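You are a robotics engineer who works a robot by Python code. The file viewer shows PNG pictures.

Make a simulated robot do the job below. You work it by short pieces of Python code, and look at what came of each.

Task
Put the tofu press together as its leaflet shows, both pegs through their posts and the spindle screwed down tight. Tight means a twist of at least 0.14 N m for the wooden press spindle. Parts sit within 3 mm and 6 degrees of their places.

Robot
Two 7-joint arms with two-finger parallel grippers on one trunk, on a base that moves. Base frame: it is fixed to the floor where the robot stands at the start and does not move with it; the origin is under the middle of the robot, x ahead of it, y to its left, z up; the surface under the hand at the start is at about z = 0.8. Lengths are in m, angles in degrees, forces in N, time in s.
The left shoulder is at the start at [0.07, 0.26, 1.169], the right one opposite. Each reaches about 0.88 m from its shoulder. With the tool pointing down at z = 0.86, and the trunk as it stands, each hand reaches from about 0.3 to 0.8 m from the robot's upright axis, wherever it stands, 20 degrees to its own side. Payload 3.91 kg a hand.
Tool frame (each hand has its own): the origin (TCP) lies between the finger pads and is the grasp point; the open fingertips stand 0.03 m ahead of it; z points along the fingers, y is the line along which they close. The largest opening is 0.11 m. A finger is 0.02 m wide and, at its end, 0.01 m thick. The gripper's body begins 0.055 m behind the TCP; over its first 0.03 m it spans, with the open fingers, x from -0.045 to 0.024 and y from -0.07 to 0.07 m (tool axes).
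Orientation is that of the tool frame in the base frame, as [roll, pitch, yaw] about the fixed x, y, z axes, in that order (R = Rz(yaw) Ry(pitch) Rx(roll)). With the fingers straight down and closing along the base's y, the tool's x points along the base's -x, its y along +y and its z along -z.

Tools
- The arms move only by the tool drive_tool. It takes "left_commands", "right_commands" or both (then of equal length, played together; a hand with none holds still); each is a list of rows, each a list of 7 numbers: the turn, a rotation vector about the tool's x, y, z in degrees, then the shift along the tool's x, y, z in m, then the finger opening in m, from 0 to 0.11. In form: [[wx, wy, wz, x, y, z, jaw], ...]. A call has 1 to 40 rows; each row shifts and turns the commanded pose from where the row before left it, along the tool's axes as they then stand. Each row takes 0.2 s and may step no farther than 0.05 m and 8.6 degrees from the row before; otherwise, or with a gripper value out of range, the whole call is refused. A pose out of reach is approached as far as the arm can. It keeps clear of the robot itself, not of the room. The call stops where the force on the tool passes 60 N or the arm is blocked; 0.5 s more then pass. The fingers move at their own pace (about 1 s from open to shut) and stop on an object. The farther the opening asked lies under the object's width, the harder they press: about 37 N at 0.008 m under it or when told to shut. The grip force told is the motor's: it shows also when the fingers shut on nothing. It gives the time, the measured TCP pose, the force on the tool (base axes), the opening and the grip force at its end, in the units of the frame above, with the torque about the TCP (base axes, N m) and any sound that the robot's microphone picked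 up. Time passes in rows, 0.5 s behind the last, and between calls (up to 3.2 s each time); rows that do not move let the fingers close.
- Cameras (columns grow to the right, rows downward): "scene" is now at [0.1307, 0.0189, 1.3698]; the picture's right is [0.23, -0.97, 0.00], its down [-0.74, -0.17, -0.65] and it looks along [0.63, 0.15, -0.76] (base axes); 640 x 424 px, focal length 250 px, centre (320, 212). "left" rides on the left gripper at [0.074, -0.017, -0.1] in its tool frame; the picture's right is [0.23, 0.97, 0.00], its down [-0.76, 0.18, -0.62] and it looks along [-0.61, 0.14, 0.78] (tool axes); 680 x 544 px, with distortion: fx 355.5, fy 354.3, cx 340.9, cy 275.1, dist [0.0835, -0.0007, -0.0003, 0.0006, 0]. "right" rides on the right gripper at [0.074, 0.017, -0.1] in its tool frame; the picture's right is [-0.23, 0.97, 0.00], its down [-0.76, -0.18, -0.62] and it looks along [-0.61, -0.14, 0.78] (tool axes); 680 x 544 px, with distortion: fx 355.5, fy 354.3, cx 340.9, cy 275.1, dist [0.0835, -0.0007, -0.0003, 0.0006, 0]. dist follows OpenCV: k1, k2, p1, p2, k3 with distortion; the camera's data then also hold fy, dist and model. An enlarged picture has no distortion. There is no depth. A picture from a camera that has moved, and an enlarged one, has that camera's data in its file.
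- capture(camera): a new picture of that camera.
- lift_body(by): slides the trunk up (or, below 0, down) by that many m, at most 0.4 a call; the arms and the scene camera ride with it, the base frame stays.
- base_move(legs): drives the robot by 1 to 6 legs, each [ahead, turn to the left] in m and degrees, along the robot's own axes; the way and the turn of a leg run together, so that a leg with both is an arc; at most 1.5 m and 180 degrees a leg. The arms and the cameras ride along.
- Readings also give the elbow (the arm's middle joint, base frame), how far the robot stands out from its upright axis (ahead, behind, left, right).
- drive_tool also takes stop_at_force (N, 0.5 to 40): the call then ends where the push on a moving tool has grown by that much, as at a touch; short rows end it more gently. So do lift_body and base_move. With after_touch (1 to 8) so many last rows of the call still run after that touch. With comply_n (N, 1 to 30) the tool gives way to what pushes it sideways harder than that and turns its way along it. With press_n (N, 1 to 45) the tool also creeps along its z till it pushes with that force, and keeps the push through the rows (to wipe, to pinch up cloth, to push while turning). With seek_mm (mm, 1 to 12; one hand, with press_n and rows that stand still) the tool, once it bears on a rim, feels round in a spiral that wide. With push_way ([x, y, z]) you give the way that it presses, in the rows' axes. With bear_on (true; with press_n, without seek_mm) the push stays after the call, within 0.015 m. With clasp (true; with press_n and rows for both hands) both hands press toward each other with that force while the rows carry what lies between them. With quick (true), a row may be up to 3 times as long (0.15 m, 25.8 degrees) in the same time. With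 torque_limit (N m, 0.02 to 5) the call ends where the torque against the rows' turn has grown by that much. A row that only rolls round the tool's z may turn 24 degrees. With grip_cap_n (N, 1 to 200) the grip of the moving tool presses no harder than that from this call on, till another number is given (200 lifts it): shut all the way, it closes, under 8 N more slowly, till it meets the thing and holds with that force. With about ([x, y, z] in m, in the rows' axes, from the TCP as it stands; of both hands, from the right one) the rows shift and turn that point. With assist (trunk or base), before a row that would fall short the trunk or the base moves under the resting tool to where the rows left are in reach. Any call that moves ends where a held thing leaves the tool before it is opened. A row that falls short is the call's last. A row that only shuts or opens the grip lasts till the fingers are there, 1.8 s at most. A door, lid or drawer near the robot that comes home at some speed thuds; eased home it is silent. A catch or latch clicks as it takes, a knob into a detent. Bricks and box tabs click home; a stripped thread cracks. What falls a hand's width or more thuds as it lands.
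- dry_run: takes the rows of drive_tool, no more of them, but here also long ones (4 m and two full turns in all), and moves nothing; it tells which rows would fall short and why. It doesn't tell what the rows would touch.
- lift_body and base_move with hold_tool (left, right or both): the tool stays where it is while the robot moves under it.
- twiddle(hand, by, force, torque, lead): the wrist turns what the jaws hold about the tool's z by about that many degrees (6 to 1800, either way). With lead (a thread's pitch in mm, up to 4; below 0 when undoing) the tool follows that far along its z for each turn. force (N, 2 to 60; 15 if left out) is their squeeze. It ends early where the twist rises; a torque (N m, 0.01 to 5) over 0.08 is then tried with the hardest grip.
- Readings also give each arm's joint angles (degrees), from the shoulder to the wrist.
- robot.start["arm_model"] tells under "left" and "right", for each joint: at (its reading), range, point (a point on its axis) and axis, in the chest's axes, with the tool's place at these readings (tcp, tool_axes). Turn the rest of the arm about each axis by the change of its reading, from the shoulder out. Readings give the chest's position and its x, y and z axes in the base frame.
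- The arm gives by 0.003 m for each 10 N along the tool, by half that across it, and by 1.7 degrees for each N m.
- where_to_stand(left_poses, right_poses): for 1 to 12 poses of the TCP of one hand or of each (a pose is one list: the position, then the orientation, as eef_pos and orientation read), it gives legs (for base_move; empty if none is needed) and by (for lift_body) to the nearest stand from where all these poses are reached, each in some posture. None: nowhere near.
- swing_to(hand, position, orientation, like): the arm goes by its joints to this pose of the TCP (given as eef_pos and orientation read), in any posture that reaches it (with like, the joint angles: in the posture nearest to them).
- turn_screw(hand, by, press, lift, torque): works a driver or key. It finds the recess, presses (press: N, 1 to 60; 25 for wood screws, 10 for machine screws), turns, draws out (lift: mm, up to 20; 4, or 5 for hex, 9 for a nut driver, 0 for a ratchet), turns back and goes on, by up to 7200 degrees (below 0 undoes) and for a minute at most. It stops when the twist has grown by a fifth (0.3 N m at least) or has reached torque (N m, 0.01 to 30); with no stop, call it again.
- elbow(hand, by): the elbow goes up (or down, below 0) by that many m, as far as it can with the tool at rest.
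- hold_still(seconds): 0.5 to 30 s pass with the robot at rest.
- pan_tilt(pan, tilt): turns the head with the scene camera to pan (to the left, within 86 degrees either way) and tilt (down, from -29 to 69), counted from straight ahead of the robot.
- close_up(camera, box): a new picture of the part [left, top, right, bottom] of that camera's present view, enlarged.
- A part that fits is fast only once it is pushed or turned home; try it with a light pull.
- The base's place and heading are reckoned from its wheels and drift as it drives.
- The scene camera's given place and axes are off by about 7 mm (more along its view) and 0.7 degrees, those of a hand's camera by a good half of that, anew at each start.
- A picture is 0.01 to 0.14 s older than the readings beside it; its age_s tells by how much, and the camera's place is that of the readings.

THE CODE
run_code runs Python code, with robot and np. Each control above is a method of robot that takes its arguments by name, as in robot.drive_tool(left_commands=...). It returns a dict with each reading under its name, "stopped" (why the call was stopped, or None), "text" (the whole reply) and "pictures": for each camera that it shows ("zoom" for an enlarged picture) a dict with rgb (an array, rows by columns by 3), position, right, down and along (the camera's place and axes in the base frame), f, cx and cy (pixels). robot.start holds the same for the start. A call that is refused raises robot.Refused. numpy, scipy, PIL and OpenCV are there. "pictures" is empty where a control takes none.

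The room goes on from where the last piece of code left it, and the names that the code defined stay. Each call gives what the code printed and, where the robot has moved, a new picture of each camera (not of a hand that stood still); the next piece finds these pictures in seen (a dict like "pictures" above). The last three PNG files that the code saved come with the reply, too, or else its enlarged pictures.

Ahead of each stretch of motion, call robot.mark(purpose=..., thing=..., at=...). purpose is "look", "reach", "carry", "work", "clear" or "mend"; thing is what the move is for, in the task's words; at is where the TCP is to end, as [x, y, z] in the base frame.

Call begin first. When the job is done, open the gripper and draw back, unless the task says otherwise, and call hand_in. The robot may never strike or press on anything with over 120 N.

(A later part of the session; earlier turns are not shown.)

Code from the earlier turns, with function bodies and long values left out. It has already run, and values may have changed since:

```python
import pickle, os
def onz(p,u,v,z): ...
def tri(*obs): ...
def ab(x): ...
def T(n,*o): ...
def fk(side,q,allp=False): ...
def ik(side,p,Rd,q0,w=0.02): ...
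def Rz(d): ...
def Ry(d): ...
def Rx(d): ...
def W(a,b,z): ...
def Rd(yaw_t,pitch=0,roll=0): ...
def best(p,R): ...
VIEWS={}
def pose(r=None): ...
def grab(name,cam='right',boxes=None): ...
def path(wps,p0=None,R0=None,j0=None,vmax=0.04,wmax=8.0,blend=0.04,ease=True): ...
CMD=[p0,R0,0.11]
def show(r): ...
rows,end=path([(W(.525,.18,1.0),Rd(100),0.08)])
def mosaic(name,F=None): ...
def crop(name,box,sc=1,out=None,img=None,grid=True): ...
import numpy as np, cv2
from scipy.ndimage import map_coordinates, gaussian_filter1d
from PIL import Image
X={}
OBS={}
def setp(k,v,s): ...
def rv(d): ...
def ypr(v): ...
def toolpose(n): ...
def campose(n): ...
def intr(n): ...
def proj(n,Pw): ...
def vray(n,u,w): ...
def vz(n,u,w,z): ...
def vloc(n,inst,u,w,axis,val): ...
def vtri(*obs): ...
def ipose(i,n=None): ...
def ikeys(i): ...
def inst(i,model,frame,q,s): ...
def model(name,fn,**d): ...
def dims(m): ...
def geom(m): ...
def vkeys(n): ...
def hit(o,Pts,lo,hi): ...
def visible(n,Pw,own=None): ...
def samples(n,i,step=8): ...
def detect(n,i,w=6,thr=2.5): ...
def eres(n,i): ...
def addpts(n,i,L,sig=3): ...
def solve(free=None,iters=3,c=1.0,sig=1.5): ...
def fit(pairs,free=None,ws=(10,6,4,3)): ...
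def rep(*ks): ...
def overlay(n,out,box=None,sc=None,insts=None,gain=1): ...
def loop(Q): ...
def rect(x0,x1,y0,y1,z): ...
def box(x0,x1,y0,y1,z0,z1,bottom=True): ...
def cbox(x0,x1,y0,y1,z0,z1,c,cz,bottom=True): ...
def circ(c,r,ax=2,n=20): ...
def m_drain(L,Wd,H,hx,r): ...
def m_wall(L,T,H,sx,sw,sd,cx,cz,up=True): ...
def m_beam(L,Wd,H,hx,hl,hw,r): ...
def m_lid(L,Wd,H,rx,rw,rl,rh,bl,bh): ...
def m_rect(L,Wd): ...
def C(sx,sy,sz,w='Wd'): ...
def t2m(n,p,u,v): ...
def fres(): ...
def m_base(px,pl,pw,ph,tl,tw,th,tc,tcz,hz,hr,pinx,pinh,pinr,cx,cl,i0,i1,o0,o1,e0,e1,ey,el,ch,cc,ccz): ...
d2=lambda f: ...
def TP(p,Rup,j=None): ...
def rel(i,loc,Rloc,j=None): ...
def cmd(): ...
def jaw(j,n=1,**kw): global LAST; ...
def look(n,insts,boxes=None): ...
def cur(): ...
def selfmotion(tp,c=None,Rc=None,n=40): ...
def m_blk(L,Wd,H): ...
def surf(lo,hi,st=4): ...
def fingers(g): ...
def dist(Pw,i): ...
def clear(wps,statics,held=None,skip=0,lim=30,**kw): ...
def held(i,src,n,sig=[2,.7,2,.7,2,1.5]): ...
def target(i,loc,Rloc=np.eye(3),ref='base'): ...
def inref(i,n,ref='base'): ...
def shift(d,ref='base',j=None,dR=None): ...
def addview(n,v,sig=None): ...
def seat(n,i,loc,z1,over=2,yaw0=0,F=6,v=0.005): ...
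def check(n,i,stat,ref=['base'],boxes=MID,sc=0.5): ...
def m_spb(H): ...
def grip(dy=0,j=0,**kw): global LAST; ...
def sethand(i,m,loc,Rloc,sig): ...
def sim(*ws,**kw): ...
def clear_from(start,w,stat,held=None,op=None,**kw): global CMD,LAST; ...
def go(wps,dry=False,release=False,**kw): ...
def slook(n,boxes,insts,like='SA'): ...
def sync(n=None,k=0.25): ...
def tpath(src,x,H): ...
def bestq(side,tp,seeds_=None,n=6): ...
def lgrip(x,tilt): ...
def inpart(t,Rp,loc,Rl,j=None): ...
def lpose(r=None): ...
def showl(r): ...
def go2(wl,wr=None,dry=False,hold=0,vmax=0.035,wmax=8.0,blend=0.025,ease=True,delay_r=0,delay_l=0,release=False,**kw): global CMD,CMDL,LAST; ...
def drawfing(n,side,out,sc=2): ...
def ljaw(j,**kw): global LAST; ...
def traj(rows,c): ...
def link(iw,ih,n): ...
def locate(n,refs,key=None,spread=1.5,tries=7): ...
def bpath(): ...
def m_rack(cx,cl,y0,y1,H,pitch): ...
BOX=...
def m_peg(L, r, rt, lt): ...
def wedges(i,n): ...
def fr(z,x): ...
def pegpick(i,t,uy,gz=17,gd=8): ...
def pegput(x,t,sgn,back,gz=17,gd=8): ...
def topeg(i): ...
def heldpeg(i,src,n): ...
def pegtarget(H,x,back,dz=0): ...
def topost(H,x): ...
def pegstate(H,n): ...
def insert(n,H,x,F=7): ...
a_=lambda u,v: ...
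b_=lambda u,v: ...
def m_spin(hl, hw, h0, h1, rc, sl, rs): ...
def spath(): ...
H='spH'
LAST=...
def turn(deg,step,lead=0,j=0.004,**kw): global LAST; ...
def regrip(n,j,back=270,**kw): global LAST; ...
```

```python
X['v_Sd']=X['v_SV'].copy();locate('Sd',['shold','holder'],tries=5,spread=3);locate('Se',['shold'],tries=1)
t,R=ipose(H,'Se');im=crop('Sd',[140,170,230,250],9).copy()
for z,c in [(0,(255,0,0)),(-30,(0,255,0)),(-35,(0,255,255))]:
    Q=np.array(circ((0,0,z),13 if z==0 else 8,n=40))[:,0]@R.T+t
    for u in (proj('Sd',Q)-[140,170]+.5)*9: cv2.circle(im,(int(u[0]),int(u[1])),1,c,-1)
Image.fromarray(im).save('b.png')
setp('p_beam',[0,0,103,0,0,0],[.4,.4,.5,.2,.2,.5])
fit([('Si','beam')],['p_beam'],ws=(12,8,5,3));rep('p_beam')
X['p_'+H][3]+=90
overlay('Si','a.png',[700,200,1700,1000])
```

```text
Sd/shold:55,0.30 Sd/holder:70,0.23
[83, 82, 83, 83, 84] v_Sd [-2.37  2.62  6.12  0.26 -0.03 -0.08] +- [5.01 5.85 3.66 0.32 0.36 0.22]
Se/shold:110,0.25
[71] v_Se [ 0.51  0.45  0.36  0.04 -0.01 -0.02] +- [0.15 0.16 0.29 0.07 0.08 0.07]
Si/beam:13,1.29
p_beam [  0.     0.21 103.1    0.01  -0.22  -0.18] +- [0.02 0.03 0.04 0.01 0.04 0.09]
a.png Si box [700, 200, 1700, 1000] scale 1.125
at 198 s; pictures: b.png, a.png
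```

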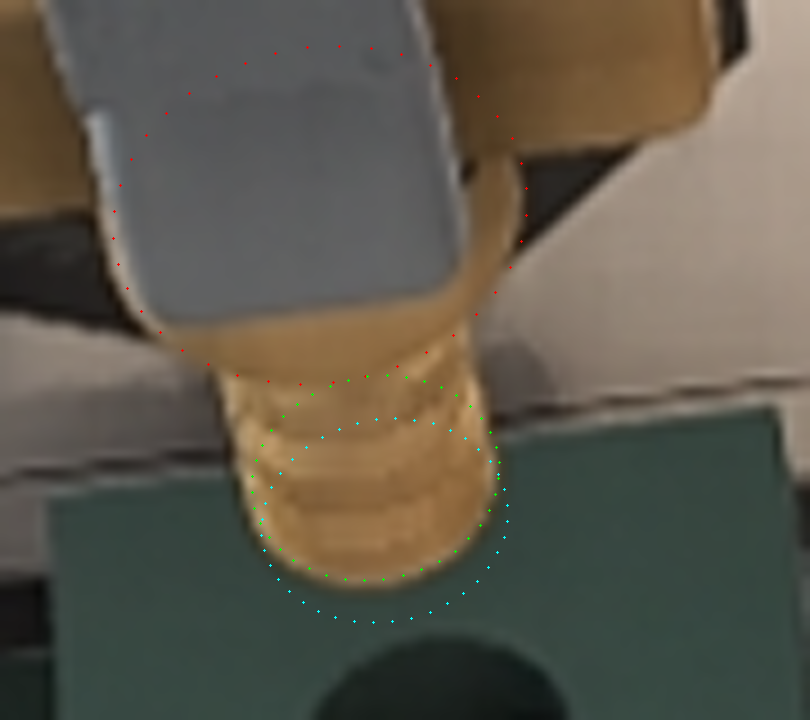

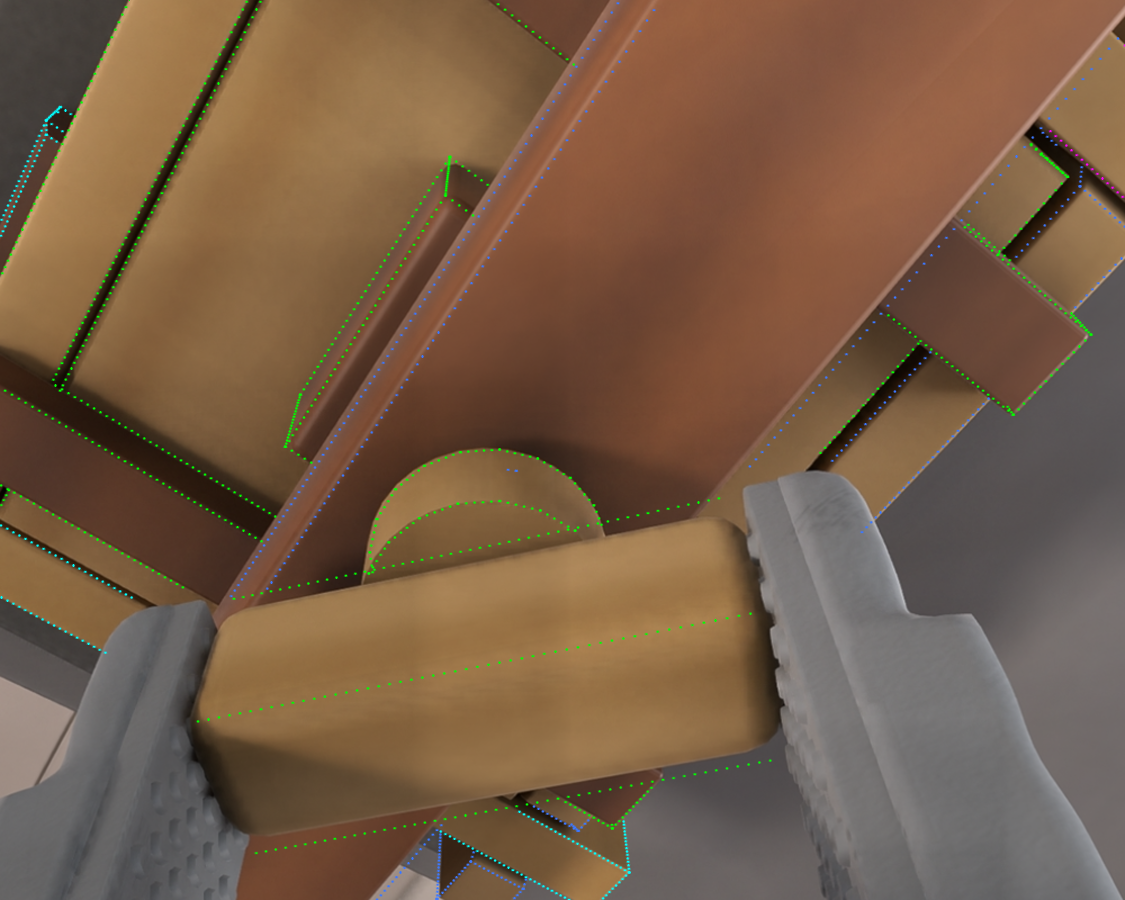

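```python
def regrip(j,back=270,**kw):
    global LAST
    k=int(np.ceil(back/23));rows=[[0,0,0,0,0,0,0.070]]+[[0,0,-back/k,0,0,0,0.070]]*k+[[0,0,0,0,0,0,0.070]]*(1 if j<0.02 else 2)+[[0,0,0,0,0,0,j]]
    LAST=robot.drive_tool(right_commands=rows,**kw);show(LAST);CMD[0],CMD[1]=pose();CMD[2]=j
regrip(0.004,grip_cap_n=18);X['p_'+H][3]-=90
assert LAST['stopped'] is None and 0.012<LAST['right_opening']<0.018
rows=[[0,0,12,0,0,.005*12/360,.004]]*9+[[0,0,5.2,0,0,.005*5.2/360,.004]]*31
LAST=robot.drive_tool(right_commands=rows,torque_limit=0.17);show(LAST);CMD[0],CMD[1]=pose()
look('Sj',BOX+[H]);locate('Sj',['base','beam','ER','EL','WF','WB'],tries=7,spread=1.2);print(inref(H,'Sj'));overlay('Sj','a.png',sc=0.5)
```

```text
stop stopped in row 15 (right hand): the held thing left the tool; the commanded pose is now the measured one | t 203.8 ab [ 0.57   -0.4574  0.9959] ypr [-133.7    0.     0.1] F(ab) [-0.2 -0.2  0.6] T [ 0.03  0.03 -0.06] open 0.0153 15.5 q [45.0, 101.0, -91.8, 103.8, -43.4, -2.3, -106.5]
   > right joints allow a turn about the tool's z of: [280.0, -60.0]
   > stopped in row 15 (right hand): the held thing left the tool; the commanded pose is now the measured one
Traceback (most recent call last):
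  File "code83", line 7, in <module>
    assert LAST['stopped'] is None and 0.012<LAST['right_opening']<0.018
           ^^^^^^^^^^^^^^^^^^^^^^^^^^^^^^^^^^^^^^^^^^^^^^^^^^^^^^^^^^^^^
AssertionError
at 204 s; pictures: scene, right
```

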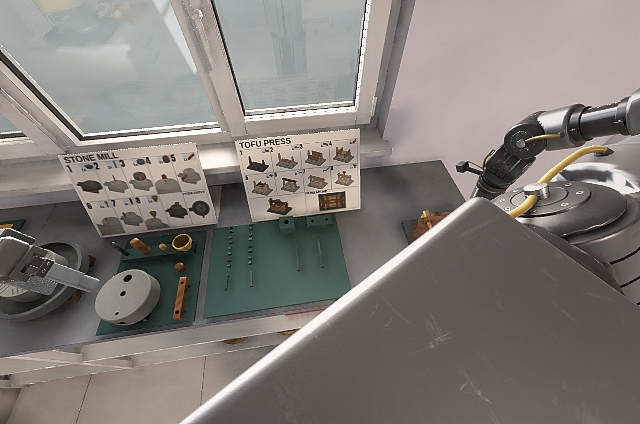

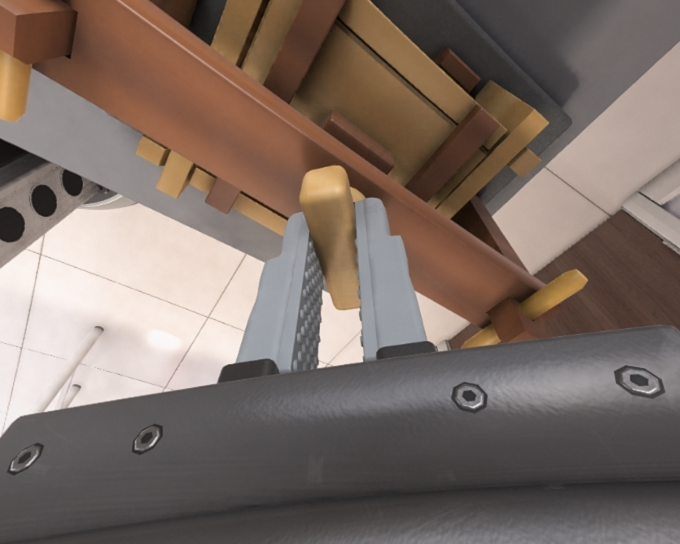

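```python
setp('p_beam',[0,0,103,0,0,0],[.4,.4,.1,.2,.02,.1])
look('Sj',BOX+[H]);locate('Sj',['base','ER','EL','WF','WB'],tries=7,spread=1.2);print(inref(H,'Sj'))
fit([('Sj','beam'),('Sj','pegR'),('Sj','pegL')],['p_beam','p_pegR','p_pegL'],ws=(8,5,3));rep('p_beam');pegstate('pegR','Sj');pegstate('pegL','Sj')
def endrow(n):
    im=VIEWS[n]['img'].astype(float);o=[]
    for x,y0,y1 in [(1085,480,620),(1160,980,1100)]:
        pr=im[y0:y1,x-6:x+7].mean(1);g=np.linalg.norm(gaussian_filter1d(pr,1.2,axis=0,order=1),axis=1);o.append((x,y0+int(g.argmax())))
    return o
for n in ['Se','Sg','Sj']:
    o=endrow(n);print(n,o,vloc(n,H,*o[0],2,13.2).round(2),vloc(n,H,*o[1],2,32.8).round(2))
overlay('Sj','a.png',[0,0,2272,1391])
```

```text
Sj/base:283,0.22 Sj/ER:74,0.46 Sj/EL:34,1.50 Sj/WF:46,1.93 Sj/WB:103,0.75
[288, 288, 289, 264, 289, 288, 288] v_Sj [ 0.1  -0.09 -0.22  0.03  0.03  0.08] +- [0.04 0.07 0.06 0.03 0.02 0.02]
[ -0.1    0.11 126.83 -42.08  -0.01   0.12]
Sj/beam:60,1.57 Sj/pegR:64,0.25 Sj/pegL:18,0.35
p_beam [ -0.05   0.23 103.1    0.03  -0.02  -0.06] +- [0.02 0.02 0.04 0.01 0.02 0.07]
rear [113.9  -34.98 128.14] tip [113.76  37.52 128.14] mid [113.83   1.27 128.14]
rear [-114.46  -36.36  128.47] tip [-114.63   36.14  127.33] mid [-114.55   -0.11  127.9 ]
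Se [(1085, 483), (1160, 1069)] [-25.35  27.93  13.2 ] [40.06 26.47 32.8 ]
Sg [(1085, 536), (1160, 1032)] [-26.29   1.06  13.2 ] [25.79 -2.67 32.8 ]
Sj [(1085, 550), (1160, 1047)] [-24.85   0.68  13.2 ] [28.17 -3.19 32.8 ]
a.png Sj box [0, 0, 2272, 1391] scale 0.528
at 204 s; pictures: a.png
```

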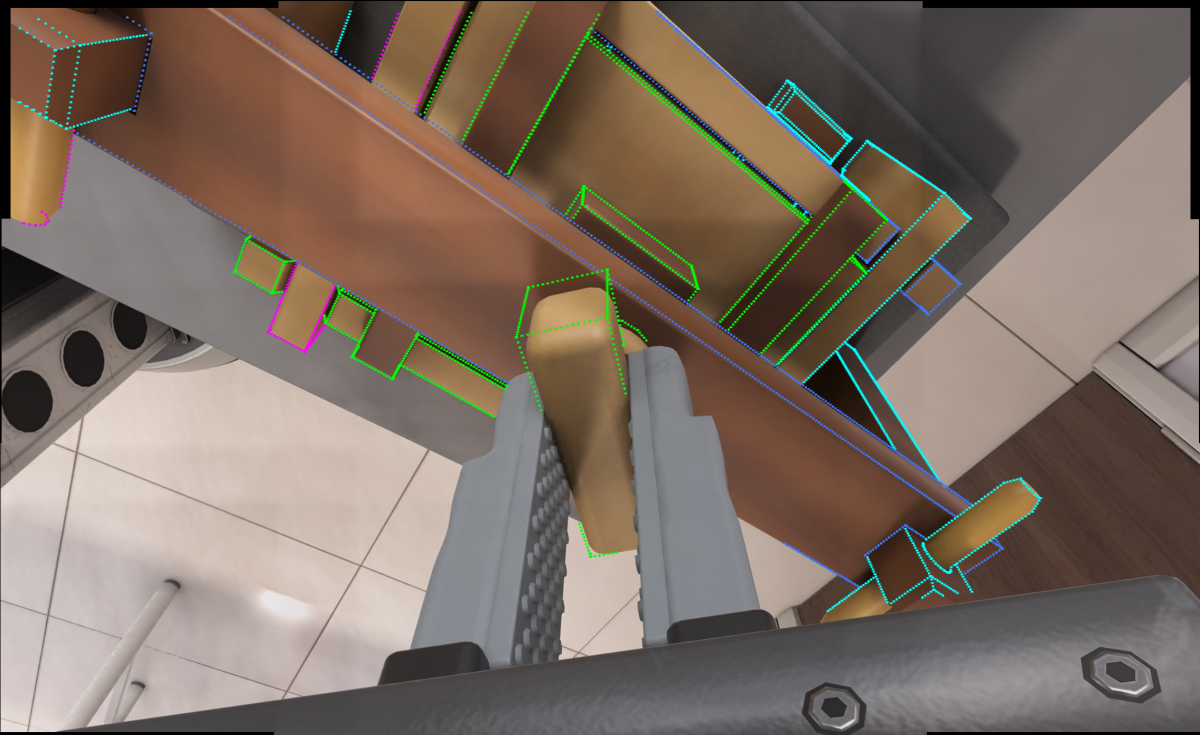

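```python
rows=[[0,0,12,0,0,.004*12/360,.004]]*15+[[0,0,7.5,0,0,.004*7.5/360,.004]]*12
LAST=robot.drive_tool(right_commands=rows,torque_limit=0.17,about=[-0.0006,0,0]);show(LAST);CMD[0],CMD[1]=pose()
def spstate(n):
    look(n,BOX+[H]);locate(n,['base','beam','ER','EL','WF','WB'],tries=7,spread=1.2);e=inref(H,n);print(e)
    o=endrow(n);a=vloc(n,H,*o[0],2,13.2)[0]+26.29;b=vloc(n,H,*o[1],2,32.8)[0]-25.79;dz=(b-a)/.56;print(o,'dx %.2f dz %.2f collar z %.2f'%(a-.37*dz,dz,e[2]+dz))
    overlay(n,'a.png',sc=0.5)
spstate('Sk')
```

```text
stop None | t 209.7 ab [ 0.5706 -0.4572  0.9922] ypr [-43.5  -0.2  -0. ] F(ab) [-0.3 -0.1  0.9] T [-0.01 -0.02  0.03] open 0.0153 15.8 q [61.3, 101.2, -104.3, 103.2, -47.3, -3.6, 161.7]
   > right joints allow a turn about the tool's z of: [10.0, -330.0]
Sk/base:83,0.39 Sk/beam:42,1.84 Sk/ER:55,0.35 Sk/EL:39,1.56 Sk/WF:74,0.29 Sk/WB:85,0.67
[201, 170, 204, 192, 203, 196, 204] v_Sk [-0.82  0.26 -0.18 -0.09  0.11  0.07] +- [0.07 0.12 0.07 0.05 0.03 0.02]
[ -0.38  -0.42 123.32  48.07  -0.01  -0.08]
[(1085, 550), (1160, 1047)] dx 0.82 dz 1.68 collar z 125.00
a.png Sk box [474, 0, 1928, 1307] scale 0.500
at 210 s; pictures: scene, right, a.png
```

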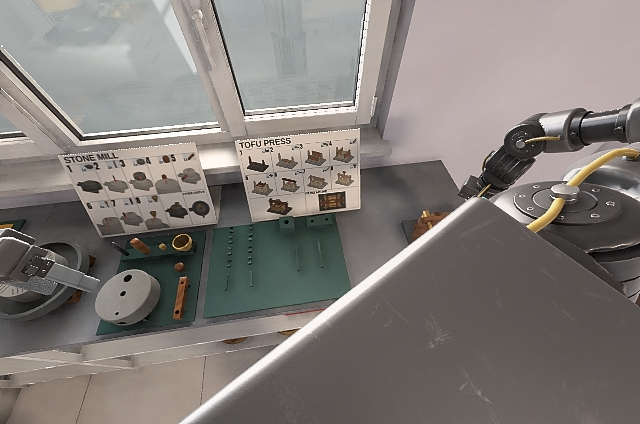

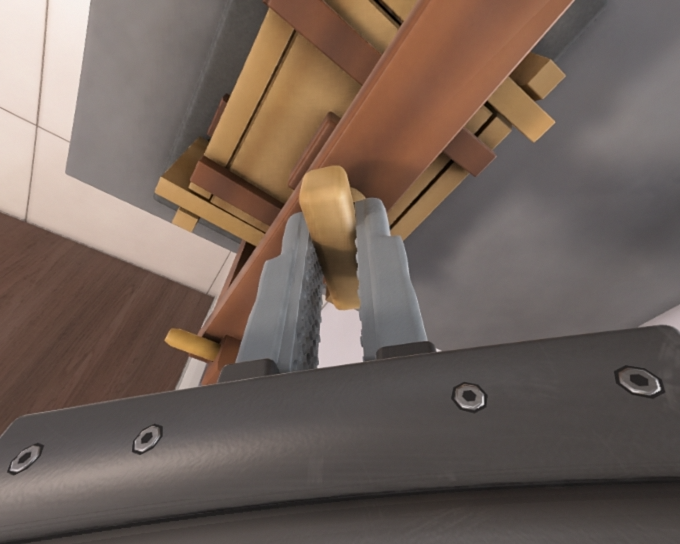

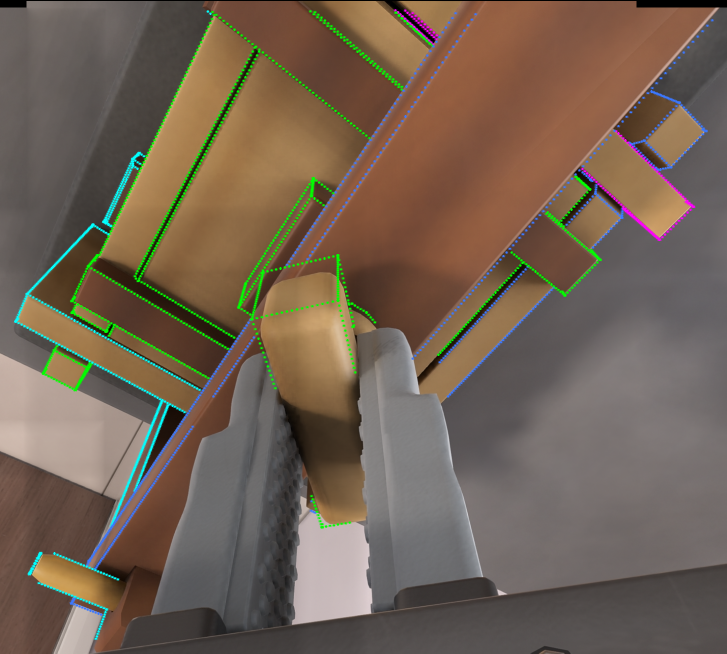

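```python
regrip(0.044,grip_cap_n=12);X['p_'+H][3]+=90;X['p_'+H][2]+=1.7
assert 0.049<LAST['right_opening']<0.057
q0=LAST['right_orientation'][2]
rows=[[0,0,10,0,0,.004*10/360,.044]]*15+[[0,0,2.5,0,0,.004*2.5/360,.044]]*23+[[0,0,0,0,0,0,.044]]*2
LAST=robot.drive_tool(right_commands=rows,torque_limit=0.16);show(LAST);CMD[0],CMD[1]=pose();print('turned',(q0-LAST['right_orientation'][2])%360)
print([l for l in LAST['text'].split('\n') if 'right' in l and ('force' in l or 'torque' in l)])
```

```text
stop None | t 215.2 ab [ 0.5708 -0.4571  0.9926] ypr [-133.4   -0.1    0.1] F(ab) [-1.4  0.3  0.4] T [-0.02  0.03 -0.04] open 0.0535 10.2 q [43.3, 100.7, -91.0, 103.7, -42.5, -2.4, -106.5]
   > right joints allow a turn about the tool's z of: [280.0, -60.0]
stop None | t 223.7 ab [ 0.5696 -0.4566  0.9909] ypr [19.1 -0.1 -0.1] F(ab) [2.2 0.5 0.4] T [ 0.01 -0.05  0.04] open 0.0535 9.9 q [57.6, 101.2, -101.6, 103.5, -46.1, -3.6, 99.4]
   > right joints allow a turn about the tool's z of: [70.0, -270.0]
turned 207.5
['right_ft_force: [1.8, 1.3, 0.4]', 'right_mean force: [1.77, 0.27, -0.27]', 'right_wrist_torque: [0.03, -0.04, 0.04]', 'right_finger_force: 9.9']
at 224 s; pictures: scene, right
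```

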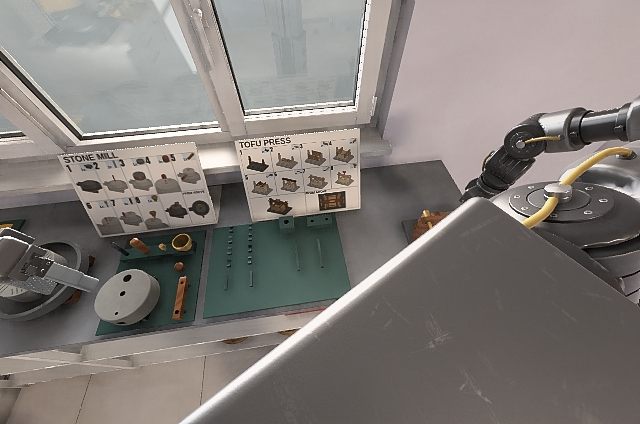

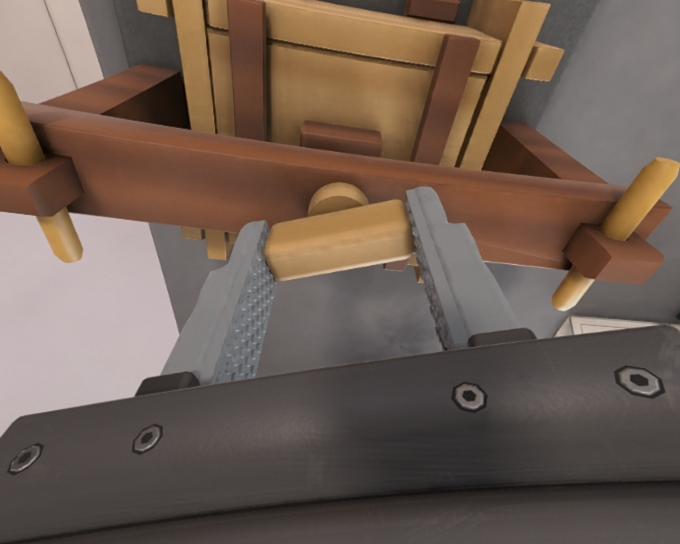

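```python
q0=LAST['right_orientation'][2]
rows=[[0,0,1.6,0,0,.004*1.6/360,.044]]*40
LAST=robot.drive_tool(right_commands=rows,torque_limit=0.16);show(LAST);CMD[0],CMD[1]=pose();print('turned',(q0-LAST['right_orientation'][2])%360)
print([l for l in LAST['text'].split('\n') if 'right' in l and ('force' in l or 'torque' in l)])
```

```text
stop stopped in row 9 (right hand): the torque grew by the amount asked; the commanded pose is now the measured one | t 227.8 ab [ 0.5692 -0.4575  0.9912] ypr [ 7.3 -0.1 -0.1] F(ab) [ 0.   0.  -0.8] T [-0.02 -0.02 -0.03] open 0.0535 9.6 q [57.7, 101.1, -101.8, 103.2, -46.1, -3.4, 111.2]
   > right joints allow a turn about the tool's z of: [60.0, -280.0]
   > stopped in row 9 (right hand): the torque grew by the amount asked; the commanded pose is now the measured one
turned 11.799999999999983
['right_ft_force: [0.0, 0.0, -0.8]', 'right_wrist_torque: [-0.01, -0.03, -0.03]', 'right_finger_force: 9.6', 'stopped in row 9 (right hand): the torque grew by the amount asked; the commanded pose is now the measured one']
at 228 s; pictures: scene, right
```

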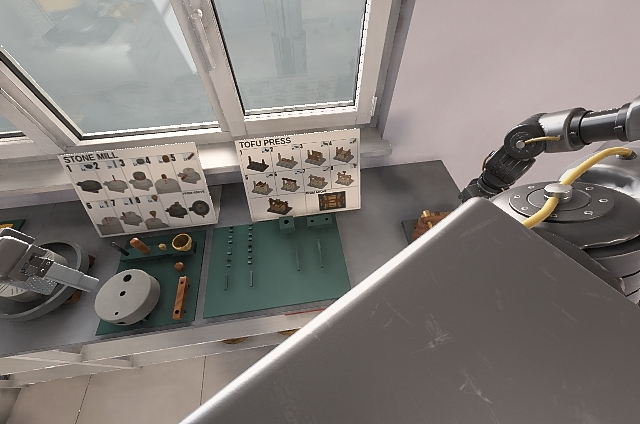

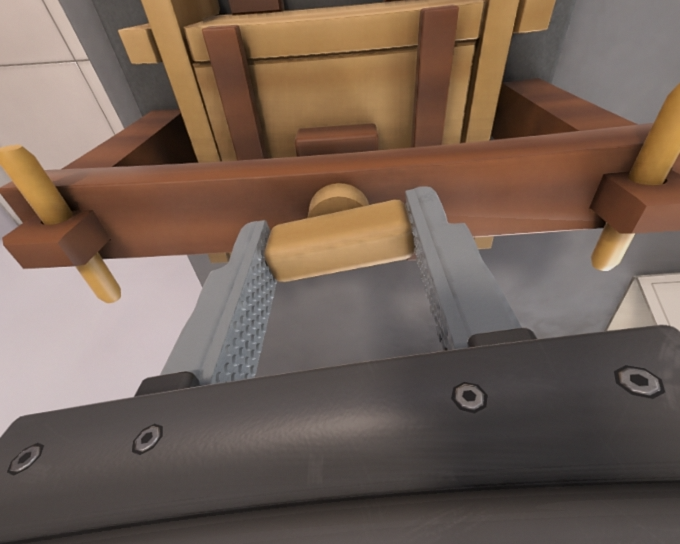

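```python
q0=LAST['right_orientation'][2]
rows=[[0,0,0.5,0,0,0,.044]]*17+[[0,0,0,0,0,0,.044]]*2
LAST=robot.drive_tool(right_commands=rows,torque_limit=0.25);show(LAST);CMD[0],CMD[1]=pose();print('turned',(q0-LAST['right_orientation'][2])%360)
look('Sl',BOX+[H]);locate('Sl',['base','beam','ER','EL','WF'],tries=7,spread=1.2);print(inref(H,'Sl'));overlay('Sl','a.png',[0,0,2272,1391])
```

```text
stop stopped in row 11 (right hand): the torque grew by the amount asked; the commanded pose is now the measured one | t 231.9 ab [ 0.5687 -0.4576  0.9916] ypr [ 2.9 -0.2  0.1] F(ab) [ 0.4  0.  -0.5] T [-0.05 -0.02  0.15] open 0.0535 9.6 q [57.7, 101.3, -101.9, 103.4, -46.0, -3.3, 115.5]
   > right joints allow a turn about the tool's z of: [50.0, -290.0]
   > stopped in row 11 (right hand): the torque grew by the amount asked; the commanded pose is now the measured one
turned 4.400000000000006
Sl/base:410,0.12 Sl/beam:72,1.28 Sl/ER:55,1.95 Sl/EL:16,2.38 Sl/WF:134,1.27
[340, 338, 339, 346, 347, 338, 343] v_Sl [ 0.02 -0.54 -0.23 -0.03 -0.01 -0.01] +- [0.03 0.06 0.03 0.02 0.01 0.01]
[   0.52   -0.79  124.21 -175.61    0.01   -0.06]
a.png Sl box [0, 0, 2272, 1391] scale 0.528
at 232 s; pictures: scene, right, a.png
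```

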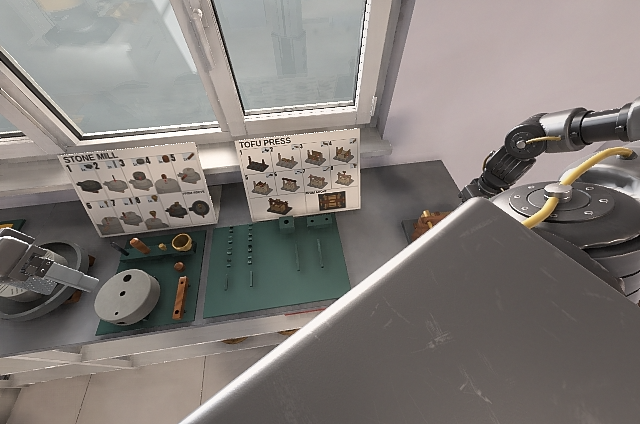

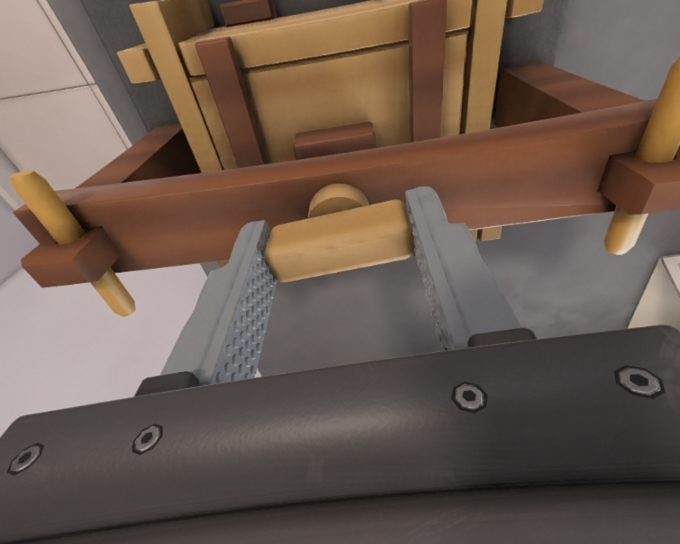

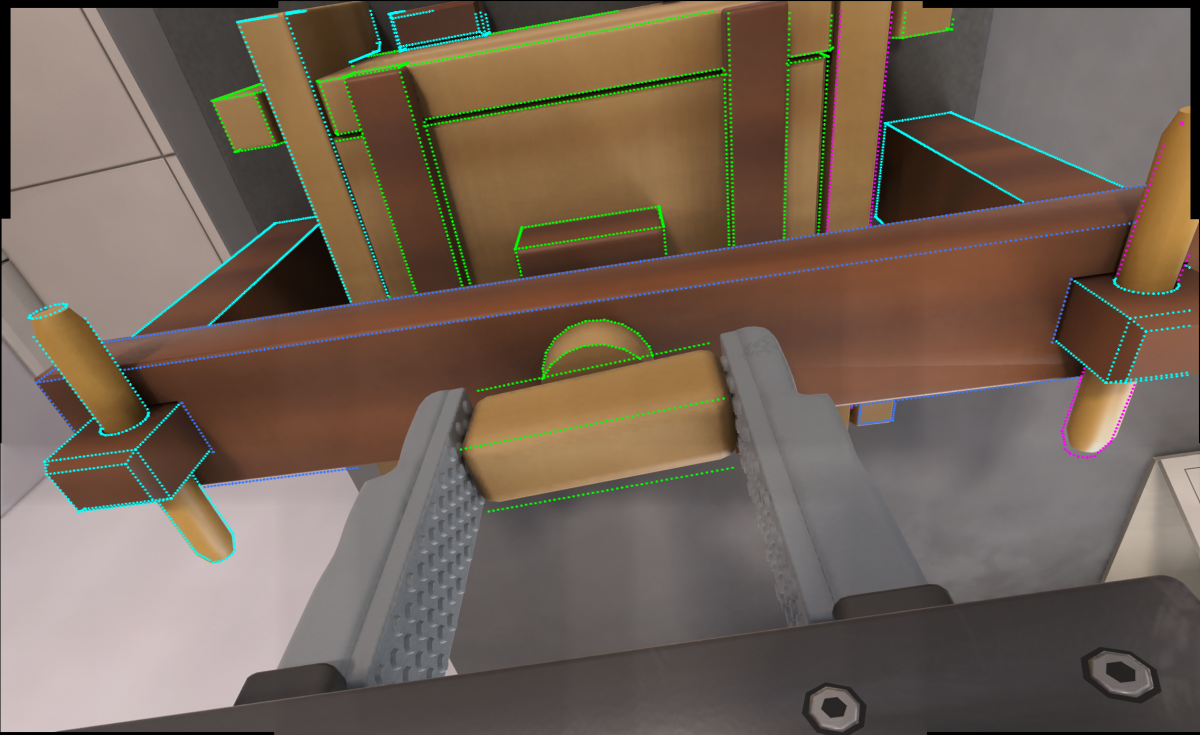

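```python
def m_collar(rc): return circ((0,0,0),rc)+circ((0,0,12),rc),[[(-27,-8,12),(27,8,34)],[(-9,-9,0),(9,9,12)],[(-12,-4,0),(12,4,12)],[(-4,-12,0),(4,12,12)]]
model('collar',m_collar,rc=(13,.01));inst('collar','collar','base',[0,0,123.3,4.4,0,0],[.4,.25,2,.01,.01,.01])
VIEWS['Sl']['inst']=BOX+['collar']
fit([('Sl','collar'),('Sl','pegR'),('Sl','pegL'),('Sl','lid')],['p_collar'],ws=(8,5,3));rep('p_collar')
for i in ['pegR','pegL']:
    for k in [k for k in OBS if k[1]==i and k[0]!='Sl']: del OBS[k]
fit([('Sl','pegR'),('Sl','pegL')],['p_pegR','p_pegL'],ws=(8,5,3));pegstate('pegR','Sl');pegstate('pegL','Sl')
def handle_angle(n,yaw0=4.4):
    t,R=ipose('base');im=VIEWS[n]['img'].astype(float)
    for y,z in [(-7,136.2),(7,156)]:
        pts=[]
        for x in np.linspace(-19,19,20):
            u=proj(n,t+R@Rz(yaw0)@np.array([x,y,z]));c,r=int(u[0]),int(u[1]);g=np.linalg.norm(gaussian_filter1d(im[r-16:r+17,c-1:c+2].mean(1),1,axis=0,order=1),axis=1);k=int(g[1:-1].argmax())+1
            pts.append(vloc(n,'base',c,r-16+k+.5*(g[k-1]-g[k+1])/(g[k-1]-2*g[k]+g[k+1]),2,z))
        pts=np.array(pts);sl=[(b[1]-a[1])/(b[0]-a[0]) for i,a in enumerate(pts) for b in pts[i+8:]];print('handle angle',np.degrees(np.arctan(np.median(sl))).round(2))
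handle_angle('Sl')
```

```text
Sl/collar:18,0.29 Sl/pegR:66,1.25 Sl/pegL:31,1.00 Sl/lid:152,1.00
p_collar [  0.52  -0.07 122.69   4.4    0.     0.  ] +- [0.11 0.24 0.51 0.01 0.01 0.01]
Sl/pegR:84,0.25 Sl/pegL:58,0.03
rear [113.82 -34.54 128.18] tip [114.41  37.97 128.1 ] mid [114.12   1.72 128.14]
rear [-113.57  -37.92  128.04] tip [-114.99   34.58  127.91] mid [-114.28   -1.67  127.97]
handle angle 5.23
handle angle 5.23
at 232 s; pictures: none, as the robot has not moved
```

```python
sync('Sl')
robot.mark(purpose='clear',thing='spindle',at=shift([0,0,130])[0].tolist())
jaw(80,grip_cap_n=200)
def survey(n,out='a.png'):
    look(n,BOX+['collar']);locate(n,['base','beam','ER','EL','WF'],tries=7,spread=1.2)
    for k in [k for k in OBS if k[1] in('pegR','pegL','collar') and k[0]!=n]: del OBS[k]
    fit([(n,'pegR'),(n,'pegL'),(n,'collar')],['p_pegR','p_pegL','p_collar'],ws=(10,5,3));pegstate('pegR',n);pegstate('pegL',n);rep('p_collar');handle_angle(n);overlay(n,out)
survey('Sm')
```

```text
stop None | t 232.7 ab [ 0.5682 -0.4584  0.9918] ypr [ 2.9 -0.1  0.1] F(ab) [-0.3 -0.3 -0.9] T [-0.02  0.02 -0.01] open 0.0803 0.1 q [57.7, 101.3, -101.7, 103.3, -46.1, -3.2, 115.5]
   > right joints allow a turn about the tool's z of: [50.0, -290.0]
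Sm/base:420,0.21 Sm/beam:72,1.99 Sm/ER:71,1.63 Sm/EL:16,2.02 Sm/WF:128,1.48
[364, 363, 119, 366, 342, 364, 363] v_Sm [ 0.79  0.33  0.36 -0.02 -0.05 -0.05] +- [0.03 0.06 0.03 0.02 0.01 0.01]
Sm/pegR:84,0.25 Sm/pegL:60,0.23 Sm/collar:45,0.26
rear [113.9  -34.46 128.26] tip [114.46  38.04 127.7 ] mid [114.18   1.79 127.98]
rear [-113.59  -38.22  128.01] tip [-114.48   34.28  127.66] mid [-114.03   -1.97  127.84]
p_collar [  0.4   -0.04 123.32   4.4    0.    -0.  ] +- [0.07 0.21 0.47 0.01 0.01 0.01]
handle angle 5.29
handle angle 5.31
a.png Sm box [30, 0, 2281, 1091] scale 0.535
at 233 s; pictures: scene, right, a.png
```

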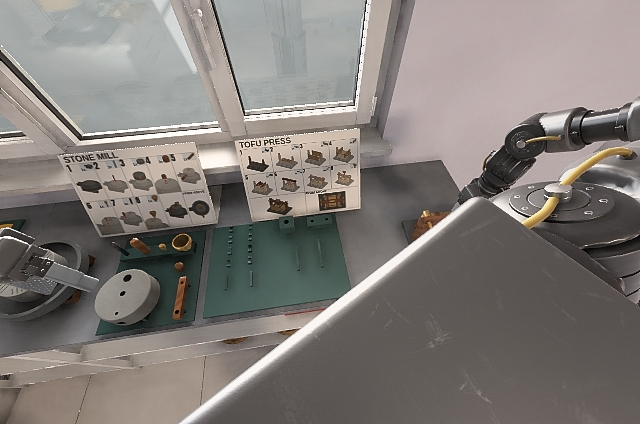

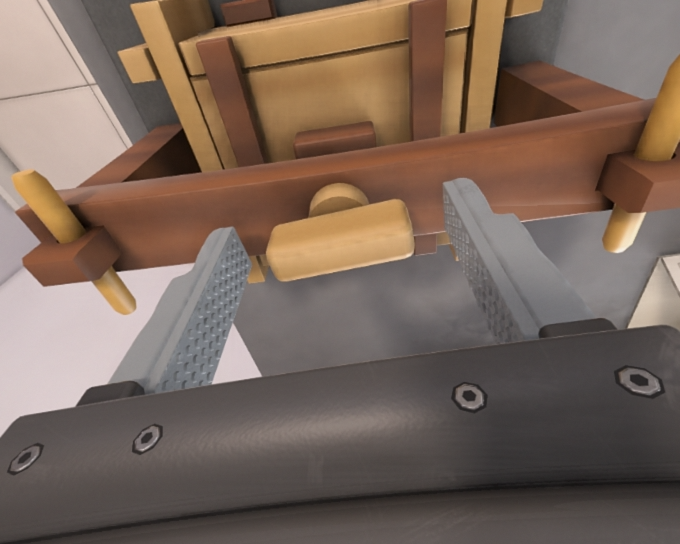

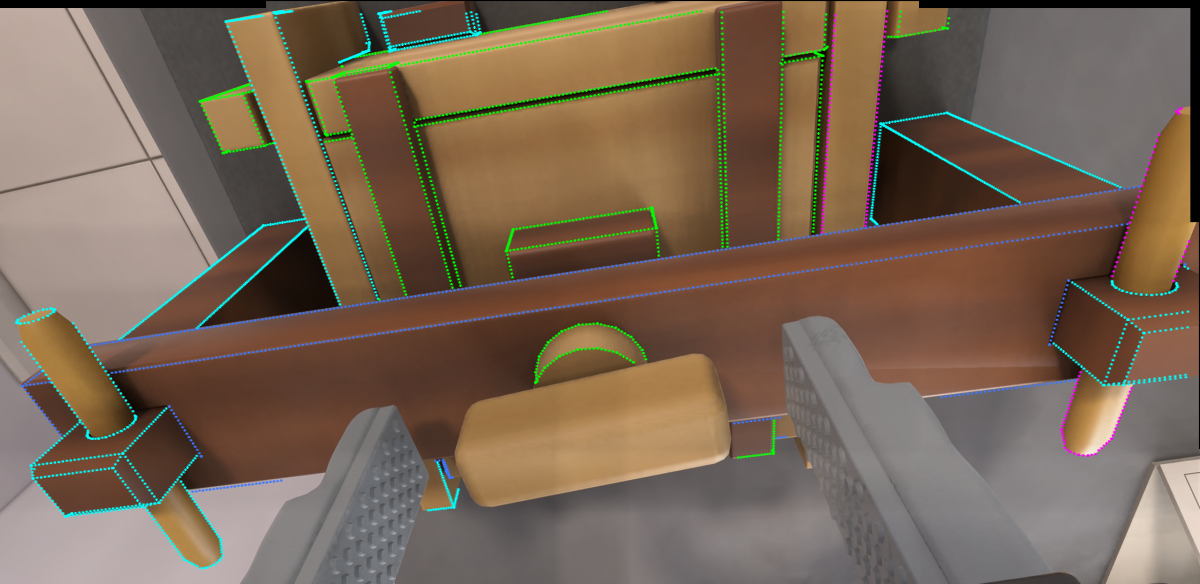

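```python
sync('Sm')
w=[shift([0,0,50]),shift([0,-15,115])]
t=go(w,dry=True)
if 'every' in t:
    go(w,vmax=0.03)
    survey('Sn','b.png')
    LAST=robot.hold_still(seconds=4);show(LAST)
    survey('So','a.png');os.remove('b.png')
```

```text
4 every row is in reach
stop None | t 234.2 ab [ 0.554  -0.4575  1.1073] ypr [ 2.9 -0.2  0. ] F(ab) [ 0.7 -0.3 -0.7] T [-0.01  0.01  0.03] open 0.0803 0.1 q [60.8, 112.7, -83.0, 114.5, -67.0, 1.7, 118.3]
   > right joints allow a turn about the tool's z of: [50.0, -290.0]
   err mm [-0.1  0.4  0. ] deg [-0.08 -0.02  0.03]
Sn/base:428,0.24 Sn/beam:104,1.53 Sn/ER:79,1.04 Sn/EL:38,0.67 Sn/WF:123,0.95
[417, 403, 419, 411, 416, 406, 418] v_Sn [ 0.47  0.51  0.49  0.02  0.05 -0.04] +- [0.1  0.16 0.08 0.04 0.02 0.02]
Sn/pegR:68,0.27 Sn/pegL:73,0.22 Sn/collar:14,0.19
rear [113.8  -34.42 128.3 ] tip [114.23  38.07 127.31] mid [114.02   1.82 127.81]
rear [-113.52  -38.28  128.19] tip [-114.4    34.22  127.44] mid [-113.96   -2.03  127.81]
p_collar [  0.28  -0.03 123.24   4.4    0.    -0.  ] +- [0.14 0.23 0.81 0.01 0.01 0.01]
handle angle 5.3
handle angle 7.27
b.png Sn box [463, 0, 1876, 773] scale 0.849
stop None | t 238.2 ab [ 0.5539 -0.4575  1.107 ] ypr [ 2.9 -0.1  0.1] F(ab) [ 0.3  0.2 -0.1] T [ 0.02 -0.03  0.  ] open 0.0803 0.1 q [60.8, 112.7, -83.0, 114.4, -66.9, 1.7, 118.3]
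So/base:423,0.31 So/beam:105,1.52 So/ER:79,1.03 So/EL:38,0.63 So/WF:121,0.81
[405, 401, 415, 404, 406, 398, 403] v_So [ 0.61  0.44  0.41  0.01  0.03 -0.05] +- [0.1  0.16 0.08 0.04 0.02 0.02]
So/pegR:68,0.29 So/pegL:74,0.23 So/collar:14,0.20
rear [113.81 -34.44 128.31] tip [114.24  38.06 127.34] mid [114.02   1.81 127.82]
rear [-113.51  -38.28  128.18] tip [-114.39   34.22  127.43] mid [-113.95   -2.03  127.81]
p_collar [  0.3   -0.03 123.2    4.4    0.    -0.  ] +- [0.14 0.23 0.81 0.01 0.01 0.01]
handle angle 5.29
handle angle 7.29
a.png So box [462, 0, 1877, 775] scale 0.848
at 238 s; pictures: scene, right, a.png
```

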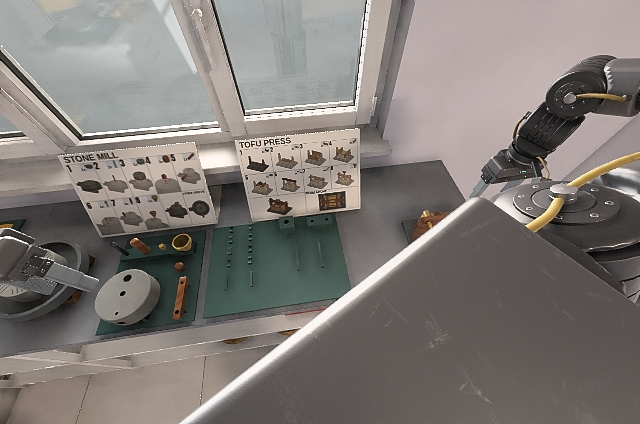

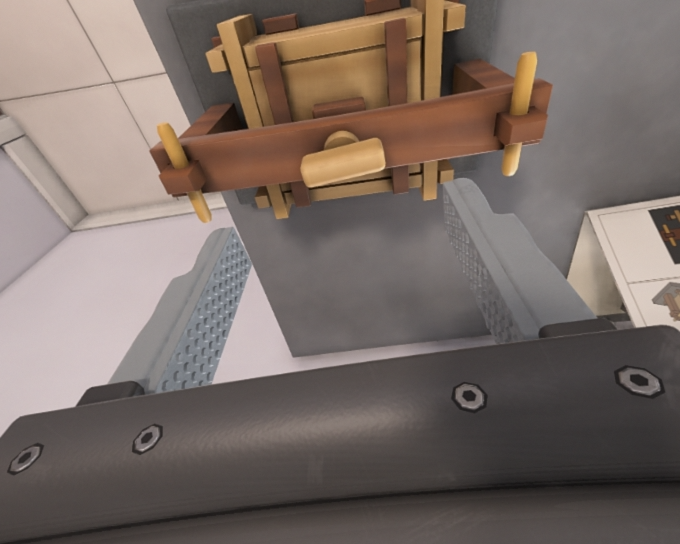

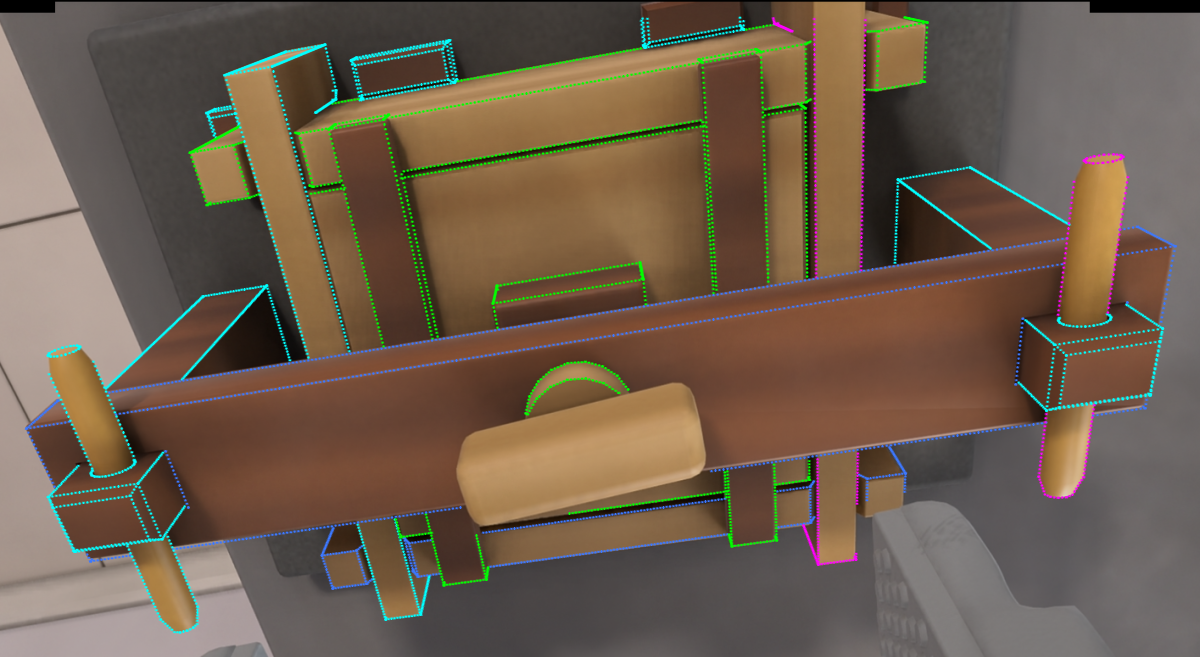

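Request:
hand_in()

```text
Handed in.
```

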